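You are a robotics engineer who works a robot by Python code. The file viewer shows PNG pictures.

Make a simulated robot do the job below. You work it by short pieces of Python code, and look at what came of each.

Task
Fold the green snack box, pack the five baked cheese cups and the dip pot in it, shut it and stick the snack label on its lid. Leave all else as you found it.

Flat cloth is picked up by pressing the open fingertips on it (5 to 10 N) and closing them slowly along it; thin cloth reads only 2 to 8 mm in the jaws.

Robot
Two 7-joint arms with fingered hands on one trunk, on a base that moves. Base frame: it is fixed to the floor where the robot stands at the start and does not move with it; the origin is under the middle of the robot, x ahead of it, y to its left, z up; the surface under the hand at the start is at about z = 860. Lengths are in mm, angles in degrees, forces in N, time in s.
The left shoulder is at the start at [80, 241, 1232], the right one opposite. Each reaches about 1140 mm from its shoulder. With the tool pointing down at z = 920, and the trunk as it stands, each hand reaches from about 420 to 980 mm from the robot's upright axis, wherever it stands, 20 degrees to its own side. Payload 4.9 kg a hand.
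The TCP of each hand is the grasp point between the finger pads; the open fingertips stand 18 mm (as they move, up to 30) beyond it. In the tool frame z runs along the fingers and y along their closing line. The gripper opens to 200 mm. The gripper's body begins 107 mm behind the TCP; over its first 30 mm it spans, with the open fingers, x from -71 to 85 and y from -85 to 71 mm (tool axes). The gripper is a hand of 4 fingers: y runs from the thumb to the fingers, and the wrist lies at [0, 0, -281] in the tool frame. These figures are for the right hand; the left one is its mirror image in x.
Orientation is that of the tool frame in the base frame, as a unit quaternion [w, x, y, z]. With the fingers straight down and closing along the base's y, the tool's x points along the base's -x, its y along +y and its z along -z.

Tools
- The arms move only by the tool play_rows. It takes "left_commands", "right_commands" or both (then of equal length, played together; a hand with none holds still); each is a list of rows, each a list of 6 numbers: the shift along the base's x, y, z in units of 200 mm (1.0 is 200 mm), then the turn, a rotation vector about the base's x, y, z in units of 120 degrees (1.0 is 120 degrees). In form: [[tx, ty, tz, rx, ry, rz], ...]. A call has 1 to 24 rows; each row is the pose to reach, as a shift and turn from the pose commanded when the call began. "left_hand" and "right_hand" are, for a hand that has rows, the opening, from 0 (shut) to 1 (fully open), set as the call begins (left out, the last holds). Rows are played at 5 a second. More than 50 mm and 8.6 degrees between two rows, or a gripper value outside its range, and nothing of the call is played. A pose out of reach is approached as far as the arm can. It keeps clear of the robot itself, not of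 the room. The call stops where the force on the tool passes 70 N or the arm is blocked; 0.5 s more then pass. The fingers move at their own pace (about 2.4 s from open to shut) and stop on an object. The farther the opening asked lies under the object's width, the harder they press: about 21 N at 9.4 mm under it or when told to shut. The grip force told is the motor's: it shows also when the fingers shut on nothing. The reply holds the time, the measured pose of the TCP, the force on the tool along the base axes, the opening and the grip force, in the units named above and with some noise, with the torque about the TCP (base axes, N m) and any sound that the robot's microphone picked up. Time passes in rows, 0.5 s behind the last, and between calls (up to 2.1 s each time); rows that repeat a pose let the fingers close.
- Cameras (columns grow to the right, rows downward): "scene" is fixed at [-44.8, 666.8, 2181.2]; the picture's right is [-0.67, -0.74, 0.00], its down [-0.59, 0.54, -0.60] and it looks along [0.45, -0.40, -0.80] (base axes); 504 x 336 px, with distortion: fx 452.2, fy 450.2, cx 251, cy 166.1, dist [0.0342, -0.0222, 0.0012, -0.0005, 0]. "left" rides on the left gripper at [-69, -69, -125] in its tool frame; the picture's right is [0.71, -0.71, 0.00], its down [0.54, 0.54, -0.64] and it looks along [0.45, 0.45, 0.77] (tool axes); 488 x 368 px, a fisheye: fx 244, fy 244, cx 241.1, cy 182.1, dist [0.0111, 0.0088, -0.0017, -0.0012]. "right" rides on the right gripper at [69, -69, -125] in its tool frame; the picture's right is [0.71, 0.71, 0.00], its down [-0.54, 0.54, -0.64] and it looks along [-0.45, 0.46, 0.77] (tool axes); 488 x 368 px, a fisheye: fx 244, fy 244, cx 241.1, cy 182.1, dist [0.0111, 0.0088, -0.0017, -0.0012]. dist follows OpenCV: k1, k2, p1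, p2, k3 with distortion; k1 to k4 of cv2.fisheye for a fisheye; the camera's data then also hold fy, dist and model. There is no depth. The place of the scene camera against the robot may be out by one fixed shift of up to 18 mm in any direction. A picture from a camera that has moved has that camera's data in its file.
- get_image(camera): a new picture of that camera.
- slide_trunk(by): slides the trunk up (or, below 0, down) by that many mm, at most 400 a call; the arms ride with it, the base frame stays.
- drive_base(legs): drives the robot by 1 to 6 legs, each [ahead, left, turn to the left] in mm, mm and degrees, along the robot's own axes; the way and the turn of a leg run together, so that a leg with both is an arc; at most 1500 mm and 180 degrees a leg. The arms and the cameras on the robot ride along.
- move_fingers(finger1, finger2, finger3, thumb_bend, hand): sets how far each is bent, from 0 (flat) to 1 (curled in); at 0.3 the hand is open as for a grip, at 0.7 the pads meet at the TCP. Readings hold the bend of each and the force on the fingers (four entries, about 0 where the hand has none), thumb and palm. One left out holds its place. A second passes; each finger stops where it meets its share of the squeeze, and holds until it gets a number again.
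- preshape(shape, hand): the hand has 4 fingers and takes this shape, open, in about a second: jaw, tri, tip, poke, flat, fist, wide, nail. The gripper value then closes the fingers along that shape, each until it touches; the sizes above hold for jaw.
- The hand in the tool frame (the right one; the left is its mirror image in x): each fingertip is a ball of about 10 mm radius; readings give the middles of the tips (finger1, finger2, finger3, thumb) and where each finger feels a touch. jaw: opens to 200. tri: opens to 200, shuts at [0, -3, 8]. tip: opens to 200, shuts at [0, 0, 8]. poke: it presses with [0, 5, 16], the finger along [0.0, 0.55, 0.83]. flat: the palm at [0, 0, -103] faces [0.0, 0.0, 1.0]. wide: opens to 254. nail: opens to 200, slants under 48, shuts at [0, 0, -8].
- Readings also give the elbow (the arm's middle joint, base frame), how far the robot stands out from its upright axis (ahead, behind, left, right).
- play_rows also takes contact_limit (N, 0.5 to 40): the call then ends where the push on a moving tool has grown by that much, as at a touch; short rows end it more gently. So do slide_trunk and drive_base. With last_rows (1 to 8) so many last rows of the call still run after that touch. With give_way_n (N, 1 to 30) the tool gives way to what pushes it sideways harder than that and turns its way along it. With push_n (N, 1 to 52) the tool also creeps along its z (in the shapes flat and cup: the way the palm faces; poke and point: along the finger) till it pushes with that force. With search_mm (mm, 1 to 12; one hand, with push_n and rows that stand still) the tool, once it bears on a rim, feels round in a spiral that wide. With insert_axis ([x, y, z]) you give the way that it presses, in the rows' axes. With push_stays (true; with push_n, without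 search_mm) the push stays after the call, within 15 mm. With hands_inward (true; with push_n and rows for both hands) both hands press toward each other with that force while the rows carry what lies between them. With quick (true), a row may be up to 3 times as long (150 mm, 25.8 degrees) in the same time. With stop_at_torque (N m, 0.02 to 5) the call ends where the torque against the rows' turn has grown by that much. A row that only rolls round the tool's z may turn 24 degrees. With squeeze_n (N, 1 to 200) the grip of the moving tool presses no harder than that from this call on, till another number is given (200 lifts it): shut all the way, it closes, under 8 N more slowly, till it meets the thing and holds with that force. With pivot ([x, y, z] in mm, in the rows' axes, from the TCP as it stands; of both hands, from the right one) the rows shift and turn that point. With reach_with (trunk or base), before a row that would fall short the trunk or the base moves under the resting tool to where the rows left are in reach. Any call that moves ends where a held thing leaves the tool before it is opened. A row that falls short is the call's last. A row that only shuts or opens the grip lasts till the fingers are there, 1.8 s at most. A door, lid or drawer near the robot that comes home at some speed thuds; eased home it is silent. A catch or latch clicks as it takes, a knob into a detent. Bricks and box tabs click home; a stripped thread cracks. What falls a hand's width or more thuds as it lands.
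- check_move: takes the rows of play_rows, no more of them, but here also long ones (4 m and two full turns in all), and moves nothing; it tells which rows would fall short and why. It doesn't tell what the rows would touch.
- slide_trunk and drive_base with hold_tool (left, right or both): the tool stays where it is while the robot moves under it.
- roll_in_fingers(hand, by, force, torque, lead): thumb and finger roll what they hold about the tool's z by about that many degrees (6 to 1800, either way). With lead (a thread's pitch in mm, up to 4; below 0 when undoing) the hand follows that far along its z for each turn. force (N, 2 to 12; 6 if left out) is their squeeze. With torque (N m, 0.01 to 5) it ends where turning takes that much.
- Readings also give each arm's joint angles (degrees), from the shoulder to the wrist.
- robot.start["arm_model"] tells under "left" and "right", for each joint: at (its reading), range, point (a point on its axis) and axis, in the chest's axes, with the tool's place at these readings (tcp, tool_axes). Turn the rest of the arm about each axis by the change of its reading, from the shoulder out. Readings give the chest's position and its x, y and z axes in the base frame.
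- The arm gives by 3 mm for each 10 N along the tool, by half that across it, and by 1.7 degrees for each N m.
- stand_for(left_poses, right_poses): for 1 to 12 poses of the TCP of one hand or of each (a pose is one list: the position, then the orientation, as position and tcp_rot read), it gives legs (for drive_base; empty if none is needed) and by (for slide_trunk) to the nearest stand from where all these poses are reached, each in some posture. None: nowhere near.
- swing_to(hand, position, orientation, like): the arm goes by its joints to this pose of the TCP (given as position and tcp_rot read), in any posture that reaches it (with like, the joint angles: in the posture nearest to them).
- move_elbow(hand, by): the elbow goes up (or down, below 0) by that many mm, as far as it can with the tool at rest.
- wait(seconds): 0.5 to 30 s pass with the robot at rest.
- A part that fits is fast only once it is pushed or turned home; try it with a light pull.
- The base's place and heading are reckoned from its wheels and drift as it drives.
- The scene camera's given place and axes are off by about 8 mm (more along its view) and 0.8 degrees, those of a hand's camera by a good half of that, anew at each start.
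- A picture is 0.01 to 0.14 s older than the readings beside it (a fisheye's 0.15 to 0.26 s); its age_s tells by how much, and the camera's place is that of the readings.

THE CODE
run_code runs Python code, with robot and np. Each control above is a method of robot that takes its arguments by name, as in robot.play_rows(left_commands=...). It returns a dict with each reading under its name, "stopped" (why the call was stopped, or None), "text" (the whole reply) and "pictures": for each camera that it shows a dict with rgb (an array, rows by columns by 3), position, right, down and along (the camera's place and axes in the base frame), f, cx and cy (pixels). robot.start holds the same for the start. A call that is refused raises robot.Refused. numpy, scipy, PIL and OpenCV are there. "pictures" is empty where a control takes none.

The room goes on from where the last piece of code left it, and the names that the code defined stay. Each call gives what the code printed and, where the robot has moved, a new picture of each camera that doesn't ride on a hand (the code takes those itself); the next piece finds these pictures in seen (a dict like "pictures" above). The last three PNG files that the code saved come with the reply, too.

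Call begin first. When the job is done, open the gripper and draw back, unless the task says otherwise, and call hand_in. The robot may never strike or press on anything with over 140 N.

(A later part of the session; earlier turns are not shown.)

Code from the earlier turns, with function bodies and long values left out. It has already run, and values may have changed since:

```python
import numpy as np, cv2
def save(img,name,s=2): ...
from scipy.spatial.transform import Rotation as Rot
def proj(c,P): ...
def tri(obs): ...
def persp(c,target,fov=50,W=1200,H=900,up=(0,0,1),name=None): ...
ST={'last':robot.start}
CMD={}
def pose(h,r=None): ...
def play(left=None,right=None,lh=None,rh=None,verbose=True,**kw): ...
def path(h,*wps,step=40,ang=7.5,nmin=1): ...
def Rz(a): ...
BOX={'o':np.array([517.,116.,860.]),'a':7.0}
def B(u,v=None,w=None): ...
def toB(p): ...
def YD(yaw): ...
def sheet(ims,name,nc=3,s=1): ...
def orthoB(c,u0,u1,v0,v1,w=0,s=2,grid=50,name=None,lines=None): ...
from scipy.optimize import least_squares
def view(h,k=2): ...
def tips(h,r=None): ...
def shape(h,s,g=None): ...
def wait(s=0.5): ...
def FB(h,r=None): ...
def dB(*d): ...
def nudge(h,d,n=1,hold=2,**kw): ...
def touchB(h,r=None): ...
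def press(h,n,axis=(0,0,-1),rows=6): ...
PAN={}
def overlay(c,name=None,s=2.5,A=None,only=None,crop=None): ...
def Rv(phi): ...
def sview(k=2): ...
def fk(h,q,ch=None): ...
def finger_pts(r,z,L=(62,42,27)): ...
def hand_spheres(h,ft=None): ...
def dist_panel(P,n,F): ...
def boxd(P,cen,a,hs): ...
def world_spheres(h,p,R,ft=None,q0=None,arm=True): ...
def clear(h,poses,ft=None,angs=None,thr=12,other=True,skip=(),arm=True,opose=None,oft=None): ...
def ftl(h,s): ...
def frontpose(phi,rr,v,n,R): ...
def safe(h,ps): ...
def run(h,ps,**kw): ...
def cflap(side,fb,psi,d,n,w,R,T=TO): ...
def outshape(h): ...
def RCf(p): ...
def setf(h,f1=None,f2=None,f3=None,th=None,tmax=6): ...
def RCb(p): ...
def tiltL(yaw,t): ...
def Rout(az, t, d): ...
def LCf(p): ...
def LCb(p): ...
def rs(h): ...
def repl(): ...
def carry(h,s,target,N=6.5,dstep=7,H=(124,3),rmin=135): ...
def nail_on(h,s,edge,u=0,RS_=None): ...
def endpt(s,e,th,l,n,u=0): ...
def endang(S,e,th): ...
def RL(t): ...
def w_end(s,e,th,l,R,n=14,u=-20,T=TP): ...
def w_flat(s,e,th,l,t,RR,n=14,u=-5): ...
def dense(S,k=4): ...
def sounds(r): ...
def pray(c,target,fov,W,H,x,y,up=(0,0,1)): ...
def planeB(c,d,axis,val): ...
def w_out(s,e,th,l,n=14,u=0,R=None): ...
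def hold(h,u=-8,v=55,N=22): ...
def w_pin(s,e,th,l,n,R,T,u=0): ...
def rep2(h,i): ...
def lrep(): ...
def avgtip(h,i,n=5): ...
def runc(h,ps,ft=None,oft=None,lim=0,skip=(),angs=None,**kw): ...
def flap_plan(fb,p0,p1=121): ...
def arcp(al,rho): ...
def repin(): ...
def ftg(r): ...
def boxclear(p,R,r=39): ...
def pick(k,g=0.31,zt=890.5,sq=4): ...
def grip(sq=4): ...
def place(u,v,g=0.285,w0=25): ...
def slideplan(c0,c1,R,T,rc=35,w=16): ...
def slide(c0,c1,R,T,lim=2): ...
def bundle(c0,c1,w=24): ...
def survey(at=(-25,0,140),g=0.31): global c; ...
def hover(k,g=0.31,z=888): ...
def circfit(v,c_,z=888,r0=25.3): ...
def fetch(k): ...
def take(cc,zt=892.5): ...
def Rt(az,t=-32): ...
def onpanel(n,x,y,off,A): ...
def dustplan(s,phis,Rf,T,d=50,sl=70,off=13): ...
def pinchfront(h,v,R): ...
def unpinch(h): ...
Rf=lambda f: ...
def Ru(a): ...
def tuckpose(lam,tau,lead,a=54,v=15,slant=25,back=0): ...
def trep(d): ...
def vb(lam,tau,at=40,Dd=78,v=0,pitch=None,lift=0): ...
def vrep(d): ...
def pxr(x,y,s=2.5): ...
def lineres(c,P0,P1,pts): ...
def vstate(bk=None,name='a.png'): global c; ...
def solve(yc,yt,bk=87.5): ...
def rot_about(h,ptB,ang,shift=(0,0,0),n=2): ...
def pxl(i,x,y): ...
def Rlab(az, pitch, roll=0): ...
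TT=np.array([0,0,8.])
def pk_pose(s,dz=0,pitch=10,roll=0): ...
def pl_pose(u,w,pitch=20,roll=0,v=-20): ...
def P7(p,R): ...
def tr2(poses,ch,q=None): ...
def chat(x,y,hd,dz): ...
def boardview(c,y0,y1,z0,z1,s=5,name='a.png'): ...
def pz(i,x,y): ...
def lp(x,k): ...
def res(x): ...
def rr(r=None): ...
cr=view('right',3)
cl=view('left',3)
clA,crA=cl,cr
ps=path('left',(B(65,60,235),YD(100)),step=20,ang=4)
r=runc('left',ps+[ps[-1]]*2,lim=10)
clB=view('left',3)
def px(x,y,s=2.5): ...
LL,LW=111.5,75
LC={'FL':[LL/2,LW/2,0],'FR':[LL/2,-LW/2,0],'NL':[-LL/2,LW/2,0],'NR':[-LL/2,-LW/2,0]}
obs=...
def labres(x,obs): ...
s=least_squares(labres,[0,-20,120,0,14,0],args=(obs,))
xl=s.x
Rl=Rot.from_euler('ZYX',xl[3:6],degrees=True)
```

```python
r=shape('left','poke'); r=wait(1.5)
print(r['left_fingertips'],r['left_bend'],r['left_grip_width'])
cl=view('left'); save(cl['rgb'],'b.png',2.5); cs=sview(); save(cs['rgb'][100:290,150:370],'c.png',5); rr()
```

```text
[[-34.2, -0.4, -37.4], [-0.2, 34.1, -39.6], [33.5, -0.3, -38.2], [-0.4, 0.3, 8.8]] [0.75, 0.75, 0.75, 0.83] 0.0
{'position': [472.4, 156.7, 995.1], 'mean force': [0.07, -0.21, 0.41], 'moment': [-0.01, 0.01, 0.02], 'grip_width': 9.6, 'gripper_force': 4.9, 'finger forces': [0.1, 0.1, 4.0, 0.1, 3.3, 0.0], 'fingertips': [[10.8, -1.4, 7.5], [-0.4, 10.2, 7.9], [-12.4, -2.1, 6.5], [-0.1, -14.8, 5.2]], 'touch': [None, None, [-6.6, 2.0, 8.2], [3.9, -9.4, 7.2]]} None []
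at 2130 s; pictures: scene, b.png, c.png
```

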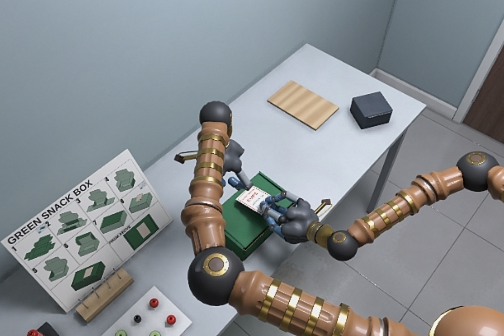

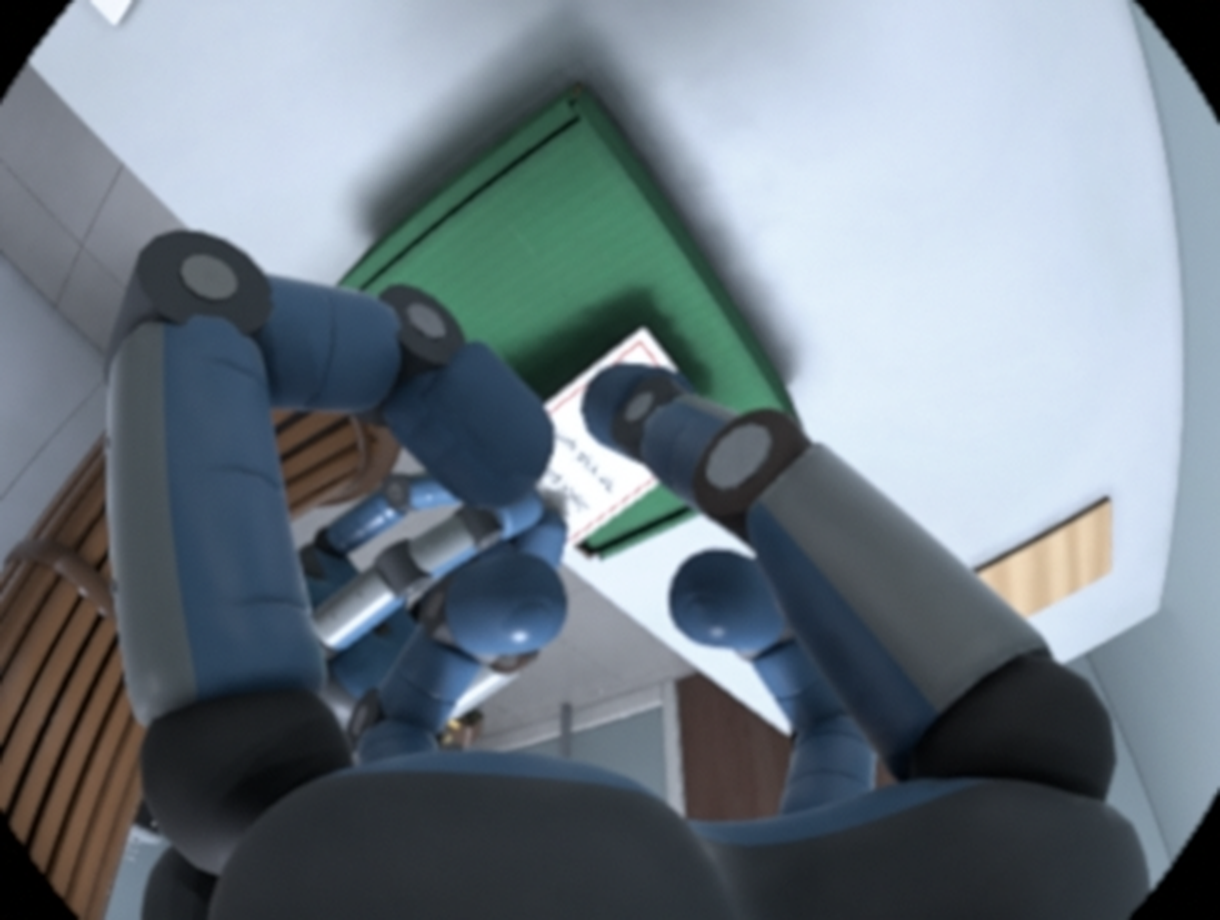

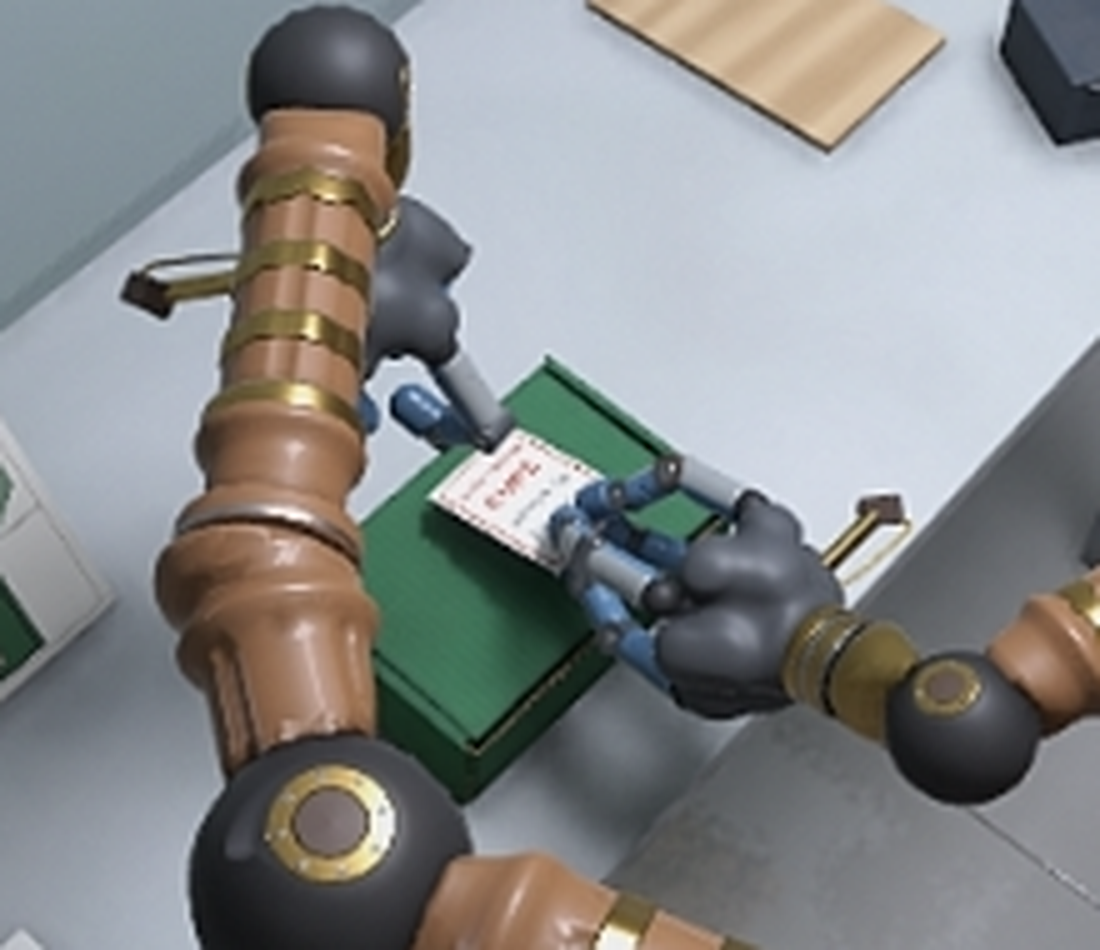

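```python
ftR=ST['last']['right_fingertips']; ftL=ST['last']['left_fingertips']
for pitch,w in [(20,106),(20,110),(24,112),(17,101)]:
    print(pitch,w); clear('right',[pl_pose(-39,w,pitch,90,-21.5)],ft=ftR,other=False,thr=20)
def lpk(u,v,w,yaw=125,tilt=15):
    R=Rv(tilt)*YD(yaw); return (B(u,v,w)-R.apply([0,0,8.5]),R)
for yaw,tilt in [(125,0),(125,15),(135,15),(90,15),(125,25)]:
    p,R=lpk(50,-20,92,yaw,tilt); print(yaw,tilt,Rz(-BOX['a']).apply(R.apply([0,0,1])).round(2))
    clear('left',[(p,R)],ft=ftL,opose=pl_pose(-39,108,20,90,-21.5),oft=ftR,thr=40,skip=[n for n in PAN if n!='lid'])
```

```text
20 106
right n 1 joint margin (41, 0) | lid-f1m 3@0, front-f1m 3@0, lid-f2m 4@0, front-f2m 4@0, lid-f1d 5@0, lid-f2d 5@0, tuck-f1m 6@0, tuck-f2m 7@0, lid-f2T 8@0, lid-f1T 8@0, tuck-f1d 10@0, tuck-f2d 10@0, front-f1d 12@0, front-f2d 12@0
20 110
right n 1 joint margin (41, 0) | lid-f1m 7@0, front-f1m 7@0, lid-f2m 8@0, front-f2m 8@0, lid-f1d 9@0, lid-f2d 9@0, tuck-f1m 10@0, tuck-f2m 11@0, lid-f2T 12@0, lid-f1T 12@0, tuck-f1d 13@0, tuck-f2d 14@0, front-f1d 15@0, front-f2d 15@0
24 112
right n 1 joint margin (43, 0) | lid-f1m 12@0, lid-f1d 13@0, lid-f2m 13@0, front-f1m 13@0, lid-f2d 13@0, front-f2m 13@0, lid-f2T 14@0, lid-f1T 15@0, tuck-f1m 15@0, tuck-f2m 15@0, tuck-f1d 17@0, tuck-f2d 17@0, front-f1d 18@0, front-f2d 18@0
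17 101
right n 1 joint margin (40, 0) | front-f1m -4@0, lid-f1m -3@0, front-f2m -3@0, lid-f2m -3@0, lid-f1d -2@0, lid-f2d -1@0, tuck-f1m -1@0, tuck-f2m -0@0, lid-f2T 3@0, lid-f1T 3@0, tuck-f1d 5@0, tuck-f2d 5@0, front-f1d 9@0, front-f2d 9@0, lid-f3T 20@0
125 0 [ 0.  0. -1.]
left n 1 joint margin (34, 0) | lid-thT -1@0, other-f2m 10@0, lid-thd 12@0, other-f2p 16@0, other-f2d 16@0, other-f2T 33@0, lid-thm 34@0, lid-f3d 37@0, lid-f1d 38@0, other-f1d 39@0, other-f1m 39@0, lid-f2d 39@0
125 15 [ 0.26 -0.   -0.97]
left n 1 joint margin (38, 0) | other-f2p -6@0, other-f2m -4@0, lid-thT -2@0, other-f2d 7@0, lid-thd 13@0, other-f2T 20@0, lid-f2d 26@0, lid-f1d 28@0, other-f1p 29@0, lid-f2m 30@0, other-f1d 30@0, other-f1m 31@0, other-f1T 31@0, other-palm 31@0, lid-f1m 33@0, lid-thm 36@0
135 15 [ 0.26 -0.   -0.97]
left n 1 joint margin (39, 0) | lid-thT -2@0, other-f2p 8@0, other-f2m 11@0, lid-thd 13@0, other-f1p 14@0, other-f1m 17@0, other-f2d 17@0, other-f1d 21@0, other-f2T 24@0, other-f1T 25@0, lid-f1d 26@0, lid-f2d 27@0, other-palm 30@0, lid-f1m 31@0, lid-f2m 31@0, lid-thm 36@0
90 15 [ 0.26 -0.   -0.97]
left n 1 joint margin (38, 0) | other-f2m -24@0, other-f2p -12@0, other-f2d -10@0, lid-thT -1@0, other-f2T 12@0, lid-thd 14@0, lid-f2d 23@0, lid-f2m 27@0, other-palm 31@0, lid-f1d 36@0, lid-f3d 37@0, lid-thm 37@0, lid-f2T 37@0
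125 25 [ 0.42  0.   -0.91]
left n 1 joint margin (39, 0) | other-f2p -15@0, lid-thT -2@0, other-f2m -1@0, other-f2d 7@0, other-palm 8@0, other-f2T 12@0, lid-thd 13@0, lid-f2d 15@0, other-f1p 16@0, lid-f2m 18@0, lid-f1d 20@0, lid-f1m 24@0, other-f1T 24@0, other-f1d 25@0, other-f1m 27@0, lid-f2T 31@0
at 2130 s; pictures: none, as the robot has not moved
```

```python
clear('left',[lpk(50,-20,92,130,-12)],ft=ftL,opose=pl_pose(-38,109,22,90,-21.5),oft=ftR,thr=40,skip=[n for n in PAN if n!='lid'])
ps=path('right',pl_pose(-38,118,22,90,-21.5),step=3,ang=1)
r=runc('right',ps+[ps[-1]]*2,lim=5); rr(r)
ps=path('left',lpk(75,20,175,130,-12),step=15,ang=4)
r=runc('left',ps+[ps[-1]]*2,lim=10)
cr=view('right',3); cl=view('left',3)
save(cr['rgb'],'a.png',2.5); save(cl['rgb'],'b.png',2.5)
orthoB(cl,-110,110,-150,150,w=80,s=4,grid=20,name='c.png')
```

```text
left n 1 joint margin (25, 0) | lid-thT -1@0, lid-thd 11@0, other-f2m 28@0, other-f2d 29@0, lid-f3d 30@0, lid-thm 30@0, lid-f3m 36@0, other-f2p 39@0, lid-f3T 39@0
right n 9 joint margin (42, 0) | 
{'position': [478.0, 155.3, 978.5], 'mean force': [-0.05, -0.28, -0.15], 'moment': [0.01, 0.0, -0.03], 'grip_width': 8.5, 'gripper_force': 5.8, 'finger forces': [0.0, 0.1, 4.0, 0.0, 3.8, 0.1], 'fingertips': [[10.8, -1.4, 7.5], [-0.4, 10.2, 7.9], [-12.6, -1.8, 7.2], [-0.4, -14.7, 7.1]], 'touch': [None, None, [-7.4, 2.2, 8.3], [3.5, -9.6, 6.6]]} None []
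left n 11 joint margin (22, 7) |
at 2135 s; pictures: scene, a.png, b.png, c.png
```

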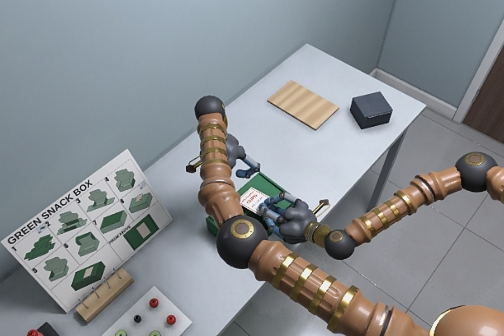

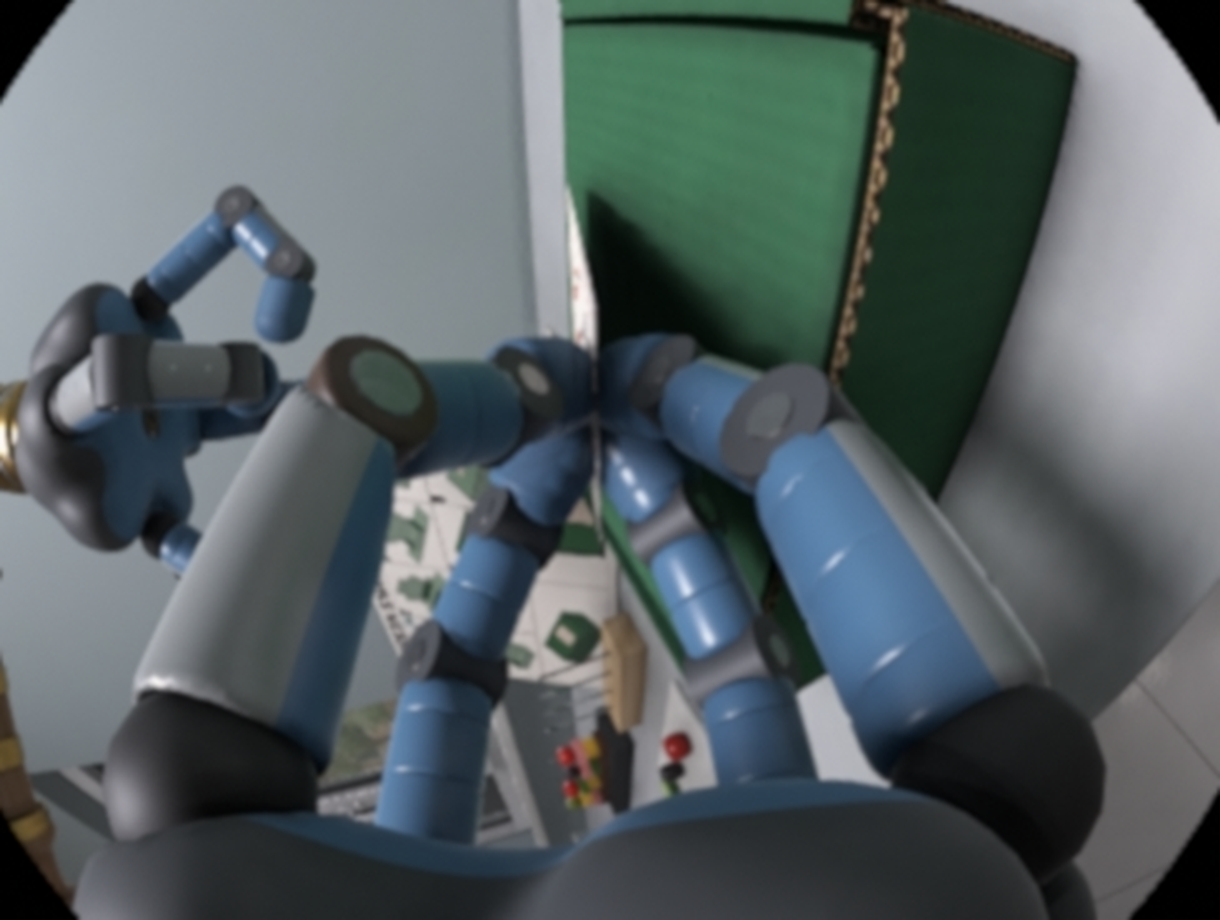

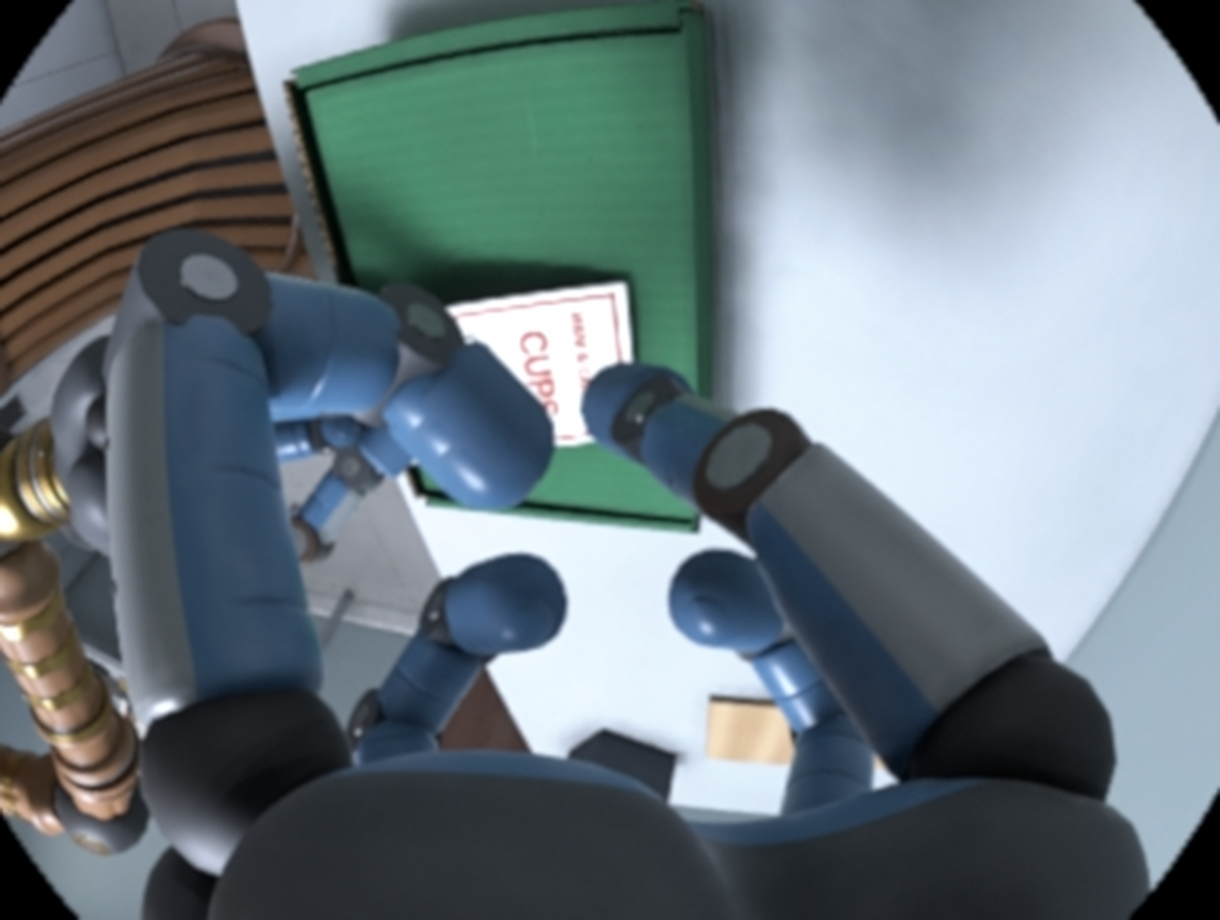

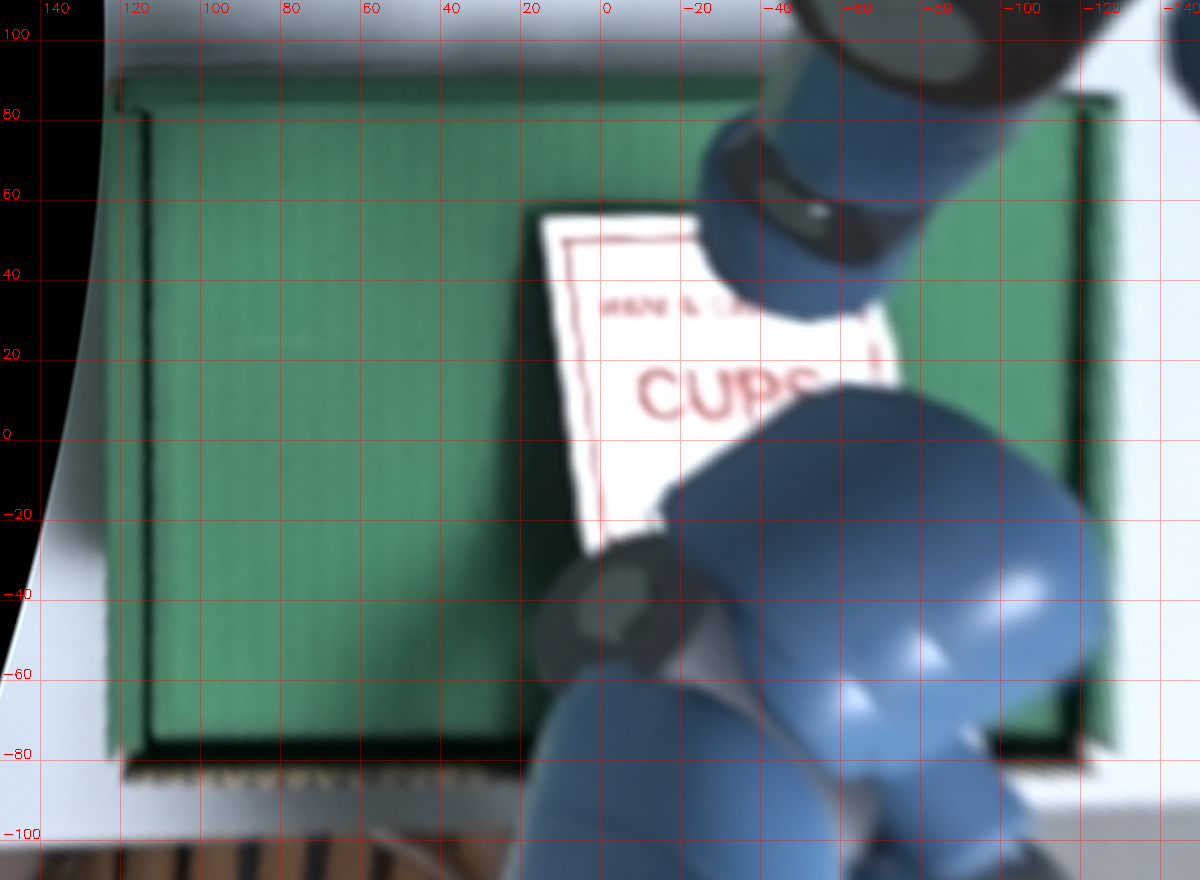

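```python
ims=[cr['rgb'][50:170,190:290]]; ims2=[]
for w in (113,110,108):
    ps=path('right',pl_pose(-36.5,w,22,90,-22.5),step=1.2,ang=1)
    r=runc('right',ps+[ps[-1]]*2,lim=3,contact_limit=3); rr(r)
    cr=view('right',3); cl=view('left',2); ims.append(cr['rgb'][50:170,190:290]); ims2.append(orthoB(cl,0,100,-80,40,w=80,s=5,grid=20))
    if r['stopped'] or np.linalg.norm(FB('right'))>1.0: break
sheet(ims,'a.png',4,4.5); sheet(ims2,'b.png',3)
```

```text
right n 7 joint margin (42, 0) | lid-f1m 12@4
{'position': [479.4, 154.8, 973.7], 'mean force': [-0.33, 0.05, 0.3], 'moment': [-0.02, -0.01, 0.01], 'grip_width': 9.1, 'gripper_force': 5.8, 'finger forces': [0.0, 0.1, 4.3, 0.0, 3.7, 0.0], 'fingertips': [[10.8, -1.4, 7.5], [-0.4, 10.2, 7.9], [-12.6, -1.8, 7.2], [0.4, -13.1, 5.8]], 'touch': [None, None, [-7.9, 1.8, 8.5], [4.3, -9.2, 6.9]]} None []
right n 5 joint margin (42, 0) | lid-f1m 9@2, front-f1m 9@2, lid-f2m 9@2, lid-f1d 10@2, front-f2m 10@2, lid-f2d 10@2, tuck-f1m 12@2
{'position': [478.5, 154.4, 970.0], 'mean force': [0.52, -0.2, 0.45], 'moment': [0.0, 0.03, 0.02], 'grip_width': 9.0, 'gripper_force': 5.2, 'finger forces': [0.1, 0.0, 4.2, 0.0, 3.5, 0.0], 'fingertips': [[10.8, -1.4, 7.5], [-0.4, 10.2, 7.9], [-13.0, -1.5, 6.7], [0.1, -14.8, 5.7]], 'touch': [None, None, [-6.7, 3.2, 8.7], [3.0, -9.3, 6.4]]} None []
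right n 4 joint margin (42, 0) | lid-f1m 7@1, front-f1m 7@1, lid-f2m 7@1, lid-f1d 8@1, front-f2m 8@1, lid-f2d 8@1, tuck-f1m 10@1, lid-f2T 10@1, tuck-f2m 10@1, lid-f1T 10@1
{'position': [479.5, 153.9, 968.5], 'mean force': [-0.1, 0.09, 0.19], 'moment': [0.04, -0.02, -0.02], 'grip_width': 9.2, 'gripper_force': 5.2, 'finger forces': [0.1, 0.0, 4.4, 0.0, 3.4, 0.0], 'fingertips': [[10.8, -1.4, 7.5], [-0.4, 10.2, 7.9], [-13.0, -1.5, 6.7], [0.1, -14.8, 5.7]], 'touch': [None, None, [-7.7, 3.3, 7.5], [3.3, -8.7, 7.6]]} None []
at 2142 s; pictures: scene, a.png, b.png
```

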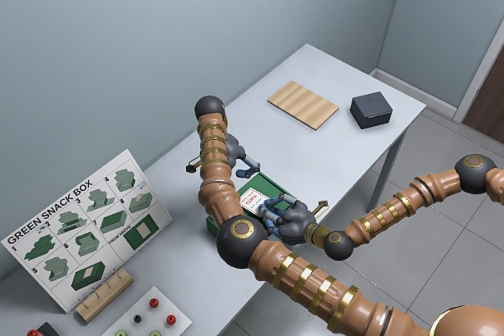

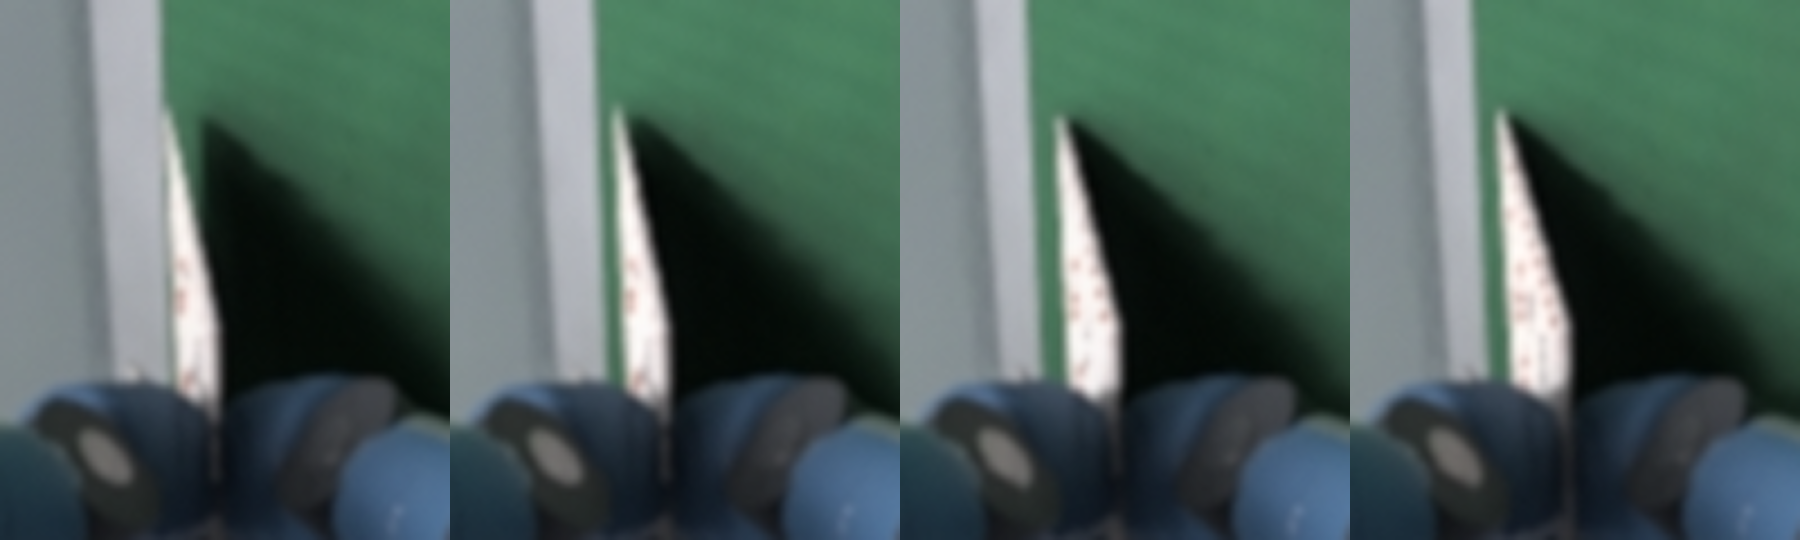

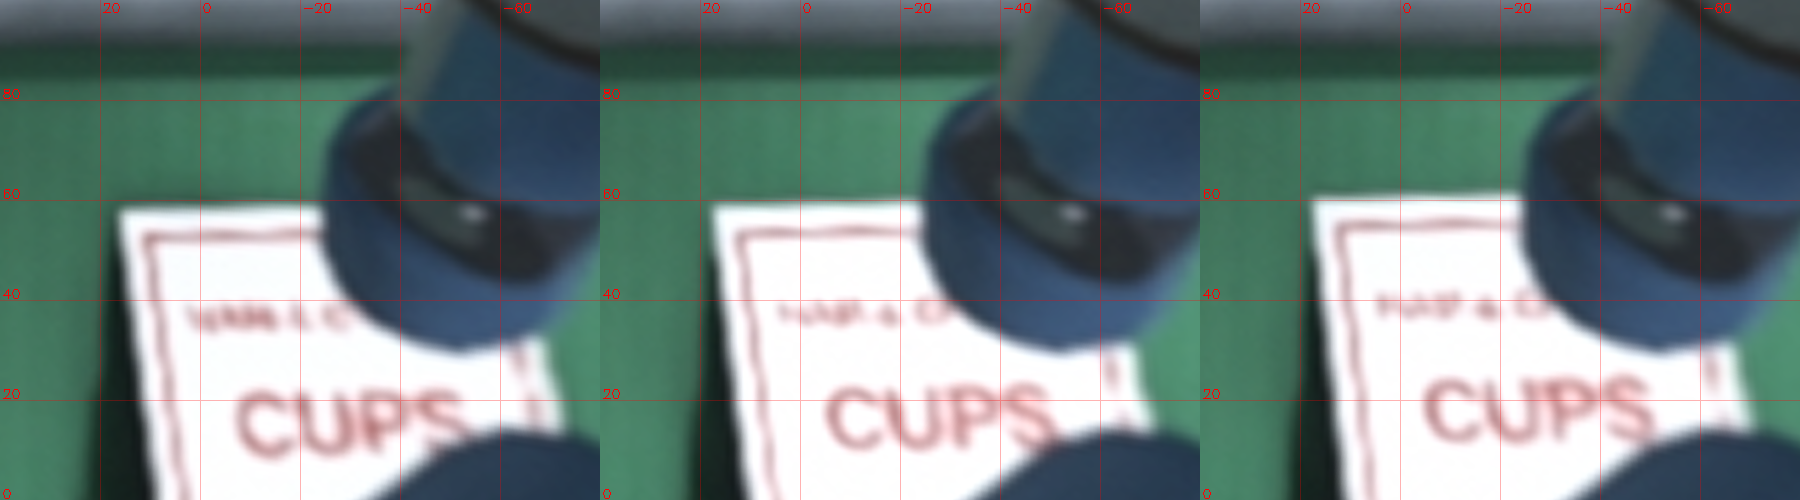

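```python
def yawpose(pr,deg,piv):
    Q=Rz(deg); return (piv+Q.apply(pr[0]-piv),Q*pr[1])
PL=yawpose(pl_pose(-37,108,22,90,-22.5),-1.0,B(60,-20,80))
r=runc('right',path('right',PL,step=1,ang=0.4)+[PL]*2,lim=3); rr(r)
cl=view('left',2); im1=orthoB(cl,0,100,-80,40,w=80,s=5,grid=20)
ps=path('left',lpk(55,-20,125,130,-12),lpk(53,-20,102,130,-12),step=8,ang=4)
r=runc('left',ps+[ps[-1]]*2,lim=4)
print(tips('left').round(1))
cr=view('right',3); cl=view('left',3)
sheet([cr['rgb'],cl['rgb']],'a.png',2,1.8)
sheet([im1,orthoB(cl,0,100,-80,40,w=80,s=5,grid=20)],'b.png',2)
```

```text
right n 5 joint margin (42, 0) | lid-f1m 7@0, front-f1m 7@0, lid-f2m 7@0, lid-f1d 8@0, front-f2m 8@0, lid-f2d 8@0, tuck-f1m 10@2, lid-f2T 10@0, tuck-f2m 10@2, lid-f1T 10@0
{'position': [479.1, 156.4, 967.1], 'mean force': [0.16, 0.41, 0.33], 'moment': [-0.01, 0.0, -0.04], 'grip_width': 9.0, 'gripper_force': 5.1, 'finger forces': [0.0, 0.0, 4.6, 0.0, 3.2, 0.1], 'fingertips': [[10.8, -1.4, 7.5], [-0.4, 10.2, 7.9], [-12.9, -0.9, 8.0], [0.1, -14.8, 5.7]], 'touch': [None, None, [-7.0, 3.0, 8.9], [3.5, -8.2, 7.5]]} None []
left n 14 joint margin (20, 0) | lid-thT 9@11
[[ 41.8   5.1 151.8]
 [ 37.9 -43.2 154.7]
 [ 84.5 -46.8 143.1]
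 [ 52.7 -21.1 102. ]]
at 2148 s; pictures: scene, a.png, b.png
```

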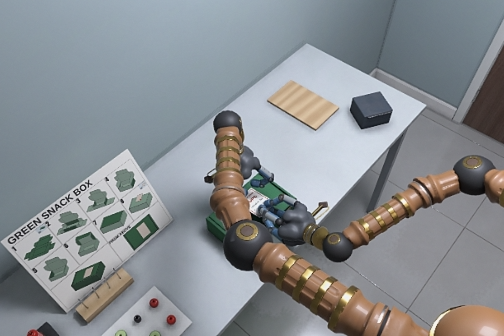

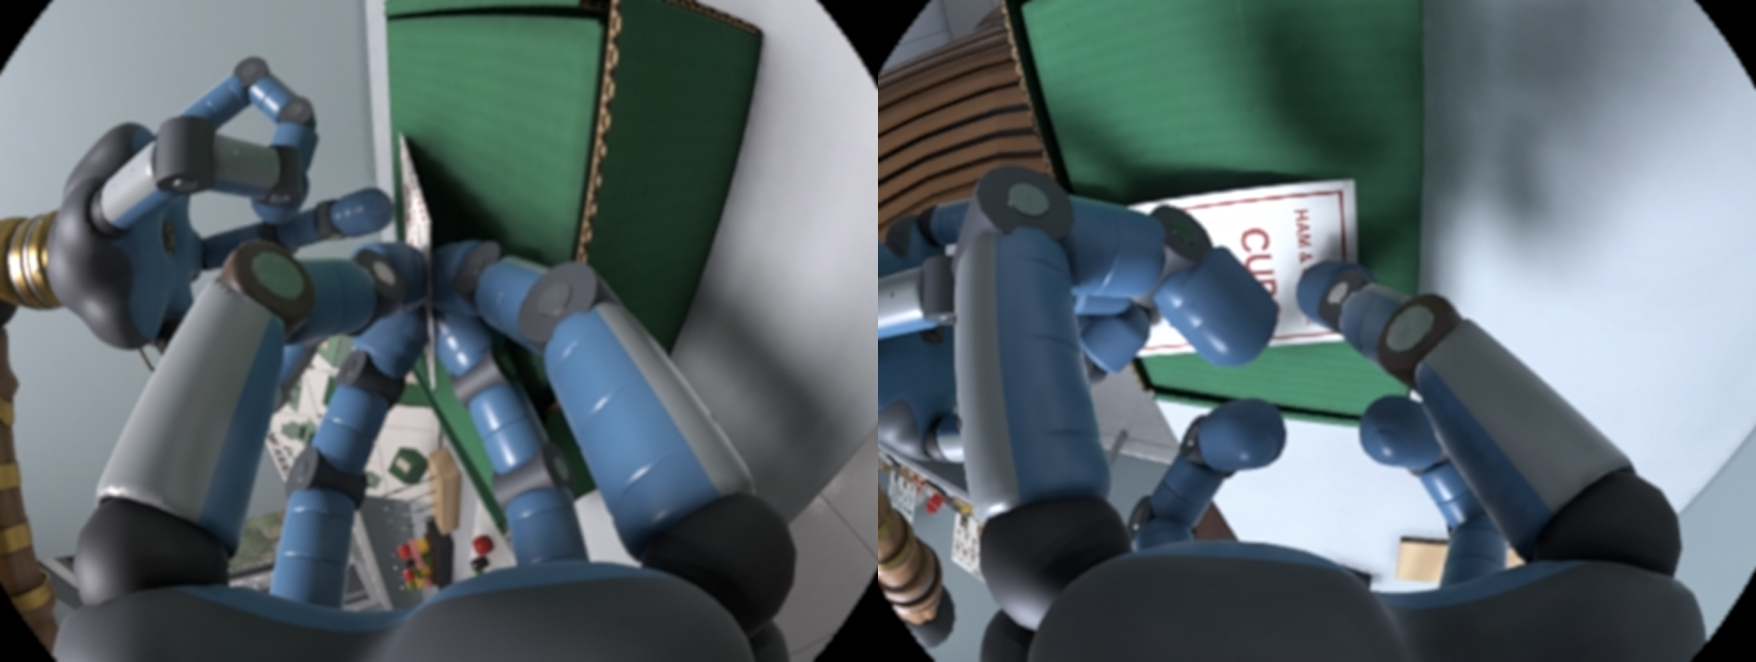

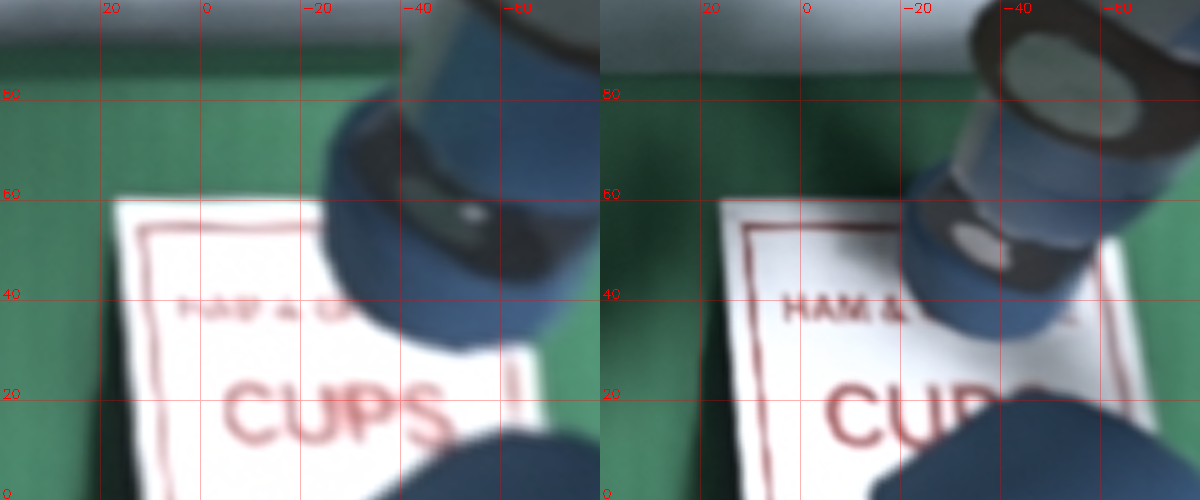

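```python
ps=path('left',lpk(53,-20,89,130,-12),step=1.2)
r=run('left',ps,contact_limit=1.5)
r=wait(0.6); print(FB('left').round(1),tips('left')[3].round(1),r['left_finger forces'],touchB('left')); rr(r)
press('left',3); print(touchB('left')); rr()
cr=view('right',2); cl=view('left',2)
sheet([cr['rgb'],cl['rgb']],'a.png',2,1.8)
orthoB(cl,0,100,-80,40,w=80,s=6,grid=20,name='b.png')
```

```text
STOP stopped in row 8 (left hand): the force on the tool changed by as much as was asked; the commanded pose now lies on the row's line, as far along as the tool got
[ 0.1 -0.3  1.4] [ 52.9 -20.7  93.6] [0.0, 0.1, 0.1, 0.1, 1.8, 0.1] [None, None, None, array([ 47.9, -16.5,  83.9])]
{'position': [479.0, 156.3, 967.0], 'mean force': [0.19, 0.29, -0.14], 'moment': [0.02, -0.03, 0.01], 'grip_width': 9.4, 'gripper_force': 5.4, 'finger forces': [0.0, 0.1, 5.3, 0.1, 2.0, 0.0], 'fingertips': [[10.8, -1.4, 7.5], [-0.4, 10.2, 7.9], [-12.9, -0.9, 8.0], [0.1, -14.8, 5.7]], 'touch': [None, None, [-6.1, 3.1, 7.4], [4.2, -8.9, 6.5]]} None []
press left [0.5 0.1 2.9] None [[42.0, 5.0, 143.0], [38.0, -43.0, 145.0], [85.0, -47.0, 134.0], [53.0, -21.0, 94.0]]
[None, None, None, array([ 48.5, -15. ,  83. ])]
{'position': [478.9, 156.3, 966.9], 'mean force': [-0.1, -0.16, -0.16], 'moment': [0.0, 0.02, -0.01], 'grip_width': 9.2, 'gripper_force': 5.4, 'finger forces': [0.0, 0.1, 5.3, 0.0, 2.1, 0.1], 'fingertips': [[10.8, -1.4, 7.5], [-0.4, 10.2, 7.9], [-11.3, -1.2, 7.9], [0.1, -14.8, 5.7]], 'touch': [None, None, [-7.8, 2.9, 8.3], [4.6, -9.2, 7.3]]} None []
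at 2153 s; pictures: scene, a.png, b.png
```

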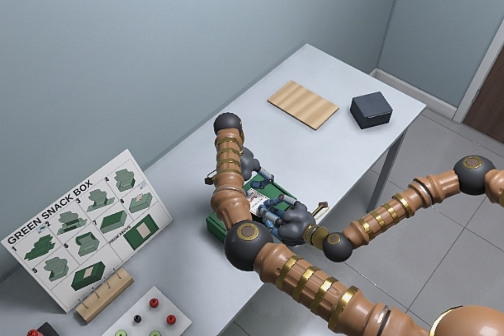

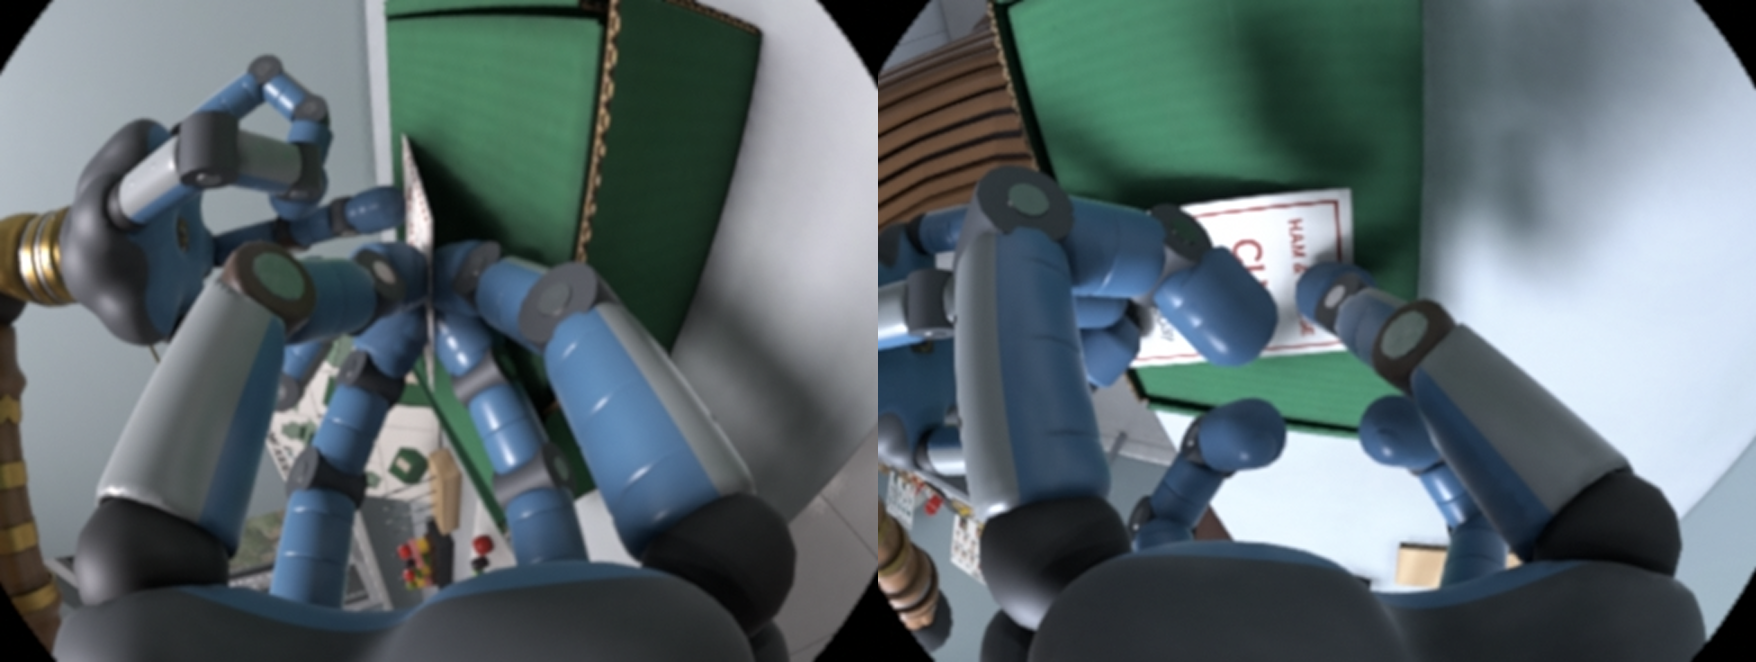

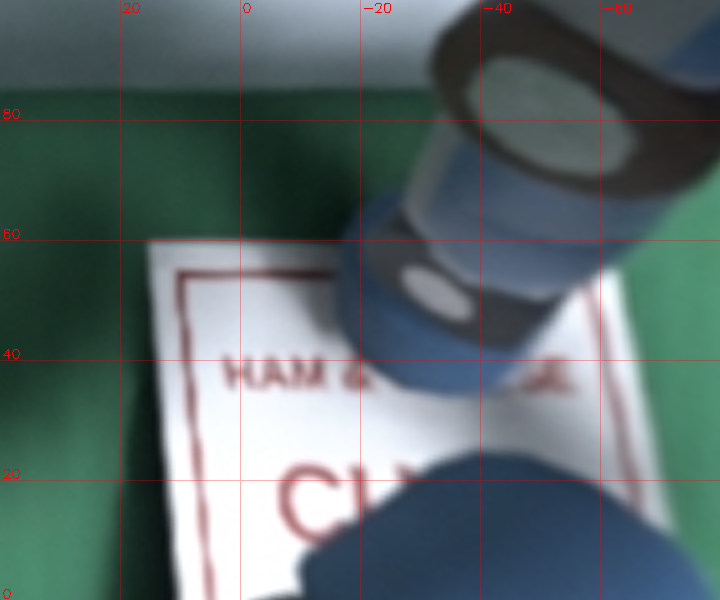

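```python
p,R=CMD['right']
r=play(right=[(p+dB(0,0,0.5*i),R) for i in range(1,4)]+[(p+dB(0,0,1.5),R)]*2,rh=0.1,verbose=False); rr(r); print(FB('left').round(1))
cr=view('right',2); ims=[cr['rgb']]
for d in [(-8,0,0),(-8,0,0)]:
    r=nudge('right',d,n=5,hold=1,contact_limit=3); rr(r); print(FB('left').round(1))
    cr=view('right',2); ims.append(cr['rgb'])
    if r['stopped']: break
cl=view('left',2)
sheet(ims+[cl['rgb']],'a.png',2,1.8)
orthoB(cl,-80,100,-100,60,w=80,s=5,grid=20,name='b.png')
```

```text
{'position': [478.8, 157.1, 968.9], 'mean force': [-0.03, -0.97, 1.5], 'moment': [-0.01, 0.08, -0.01], 'grip_width': 18.0, 'gripper_force': 0.0, 'finger forces': [0.2, 1.8, 0.0, 0.0, 0.1, 0.1], 'fingertips': [[16.5, -2.5, 9.0], [-0.6, 16.9, 8.4], [-18.6, -1.4, 6.7], [0.9, -18.3, 5.9]], 'touch': [None, [6.5, 51.8, -22.2], None, None]} None []
[-0.1 -0.   2.6]
{'position': [471.9, 155.8, 969.6], 'mean force': None, 'moment': [0.07, 0.01, -0.01], 'grip_width': 18.3, 'gripper_force': 0.2, 'finger forces': [0.1, 0.2, 0.0, 0.1, 0.1, 0.0], 'fingertips': [[16.5, -0.8, 8.5], [-1.4, 16.7, 8.5], [-18.6, -1.4, 6.7], [0.9, -18.3, 5.9]], 'touch': None} None []
[1.  0.3 0.3]
{'position': [464.4, 156.8, 970.6], 'mean force': None, 'moment': [-0.02, -0.01, 0.0], 'grip_width': 17.8, 'gripper_force': 0.0, 'finger forces': [0.2, 0.1, 0.1, 0.0, 0.1, 0.1], 'fingertips': [[16.5, -0.8, 8.5], [-0.4, 16.4, 9.2], [-18.6, -1.4, 6.7], [0.9, -18.3, 5.9]], 'touch': None} None []
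[ 0.1 -1.1  4.8]
at 2162 s; pictures: scene, a.png, b.png
```

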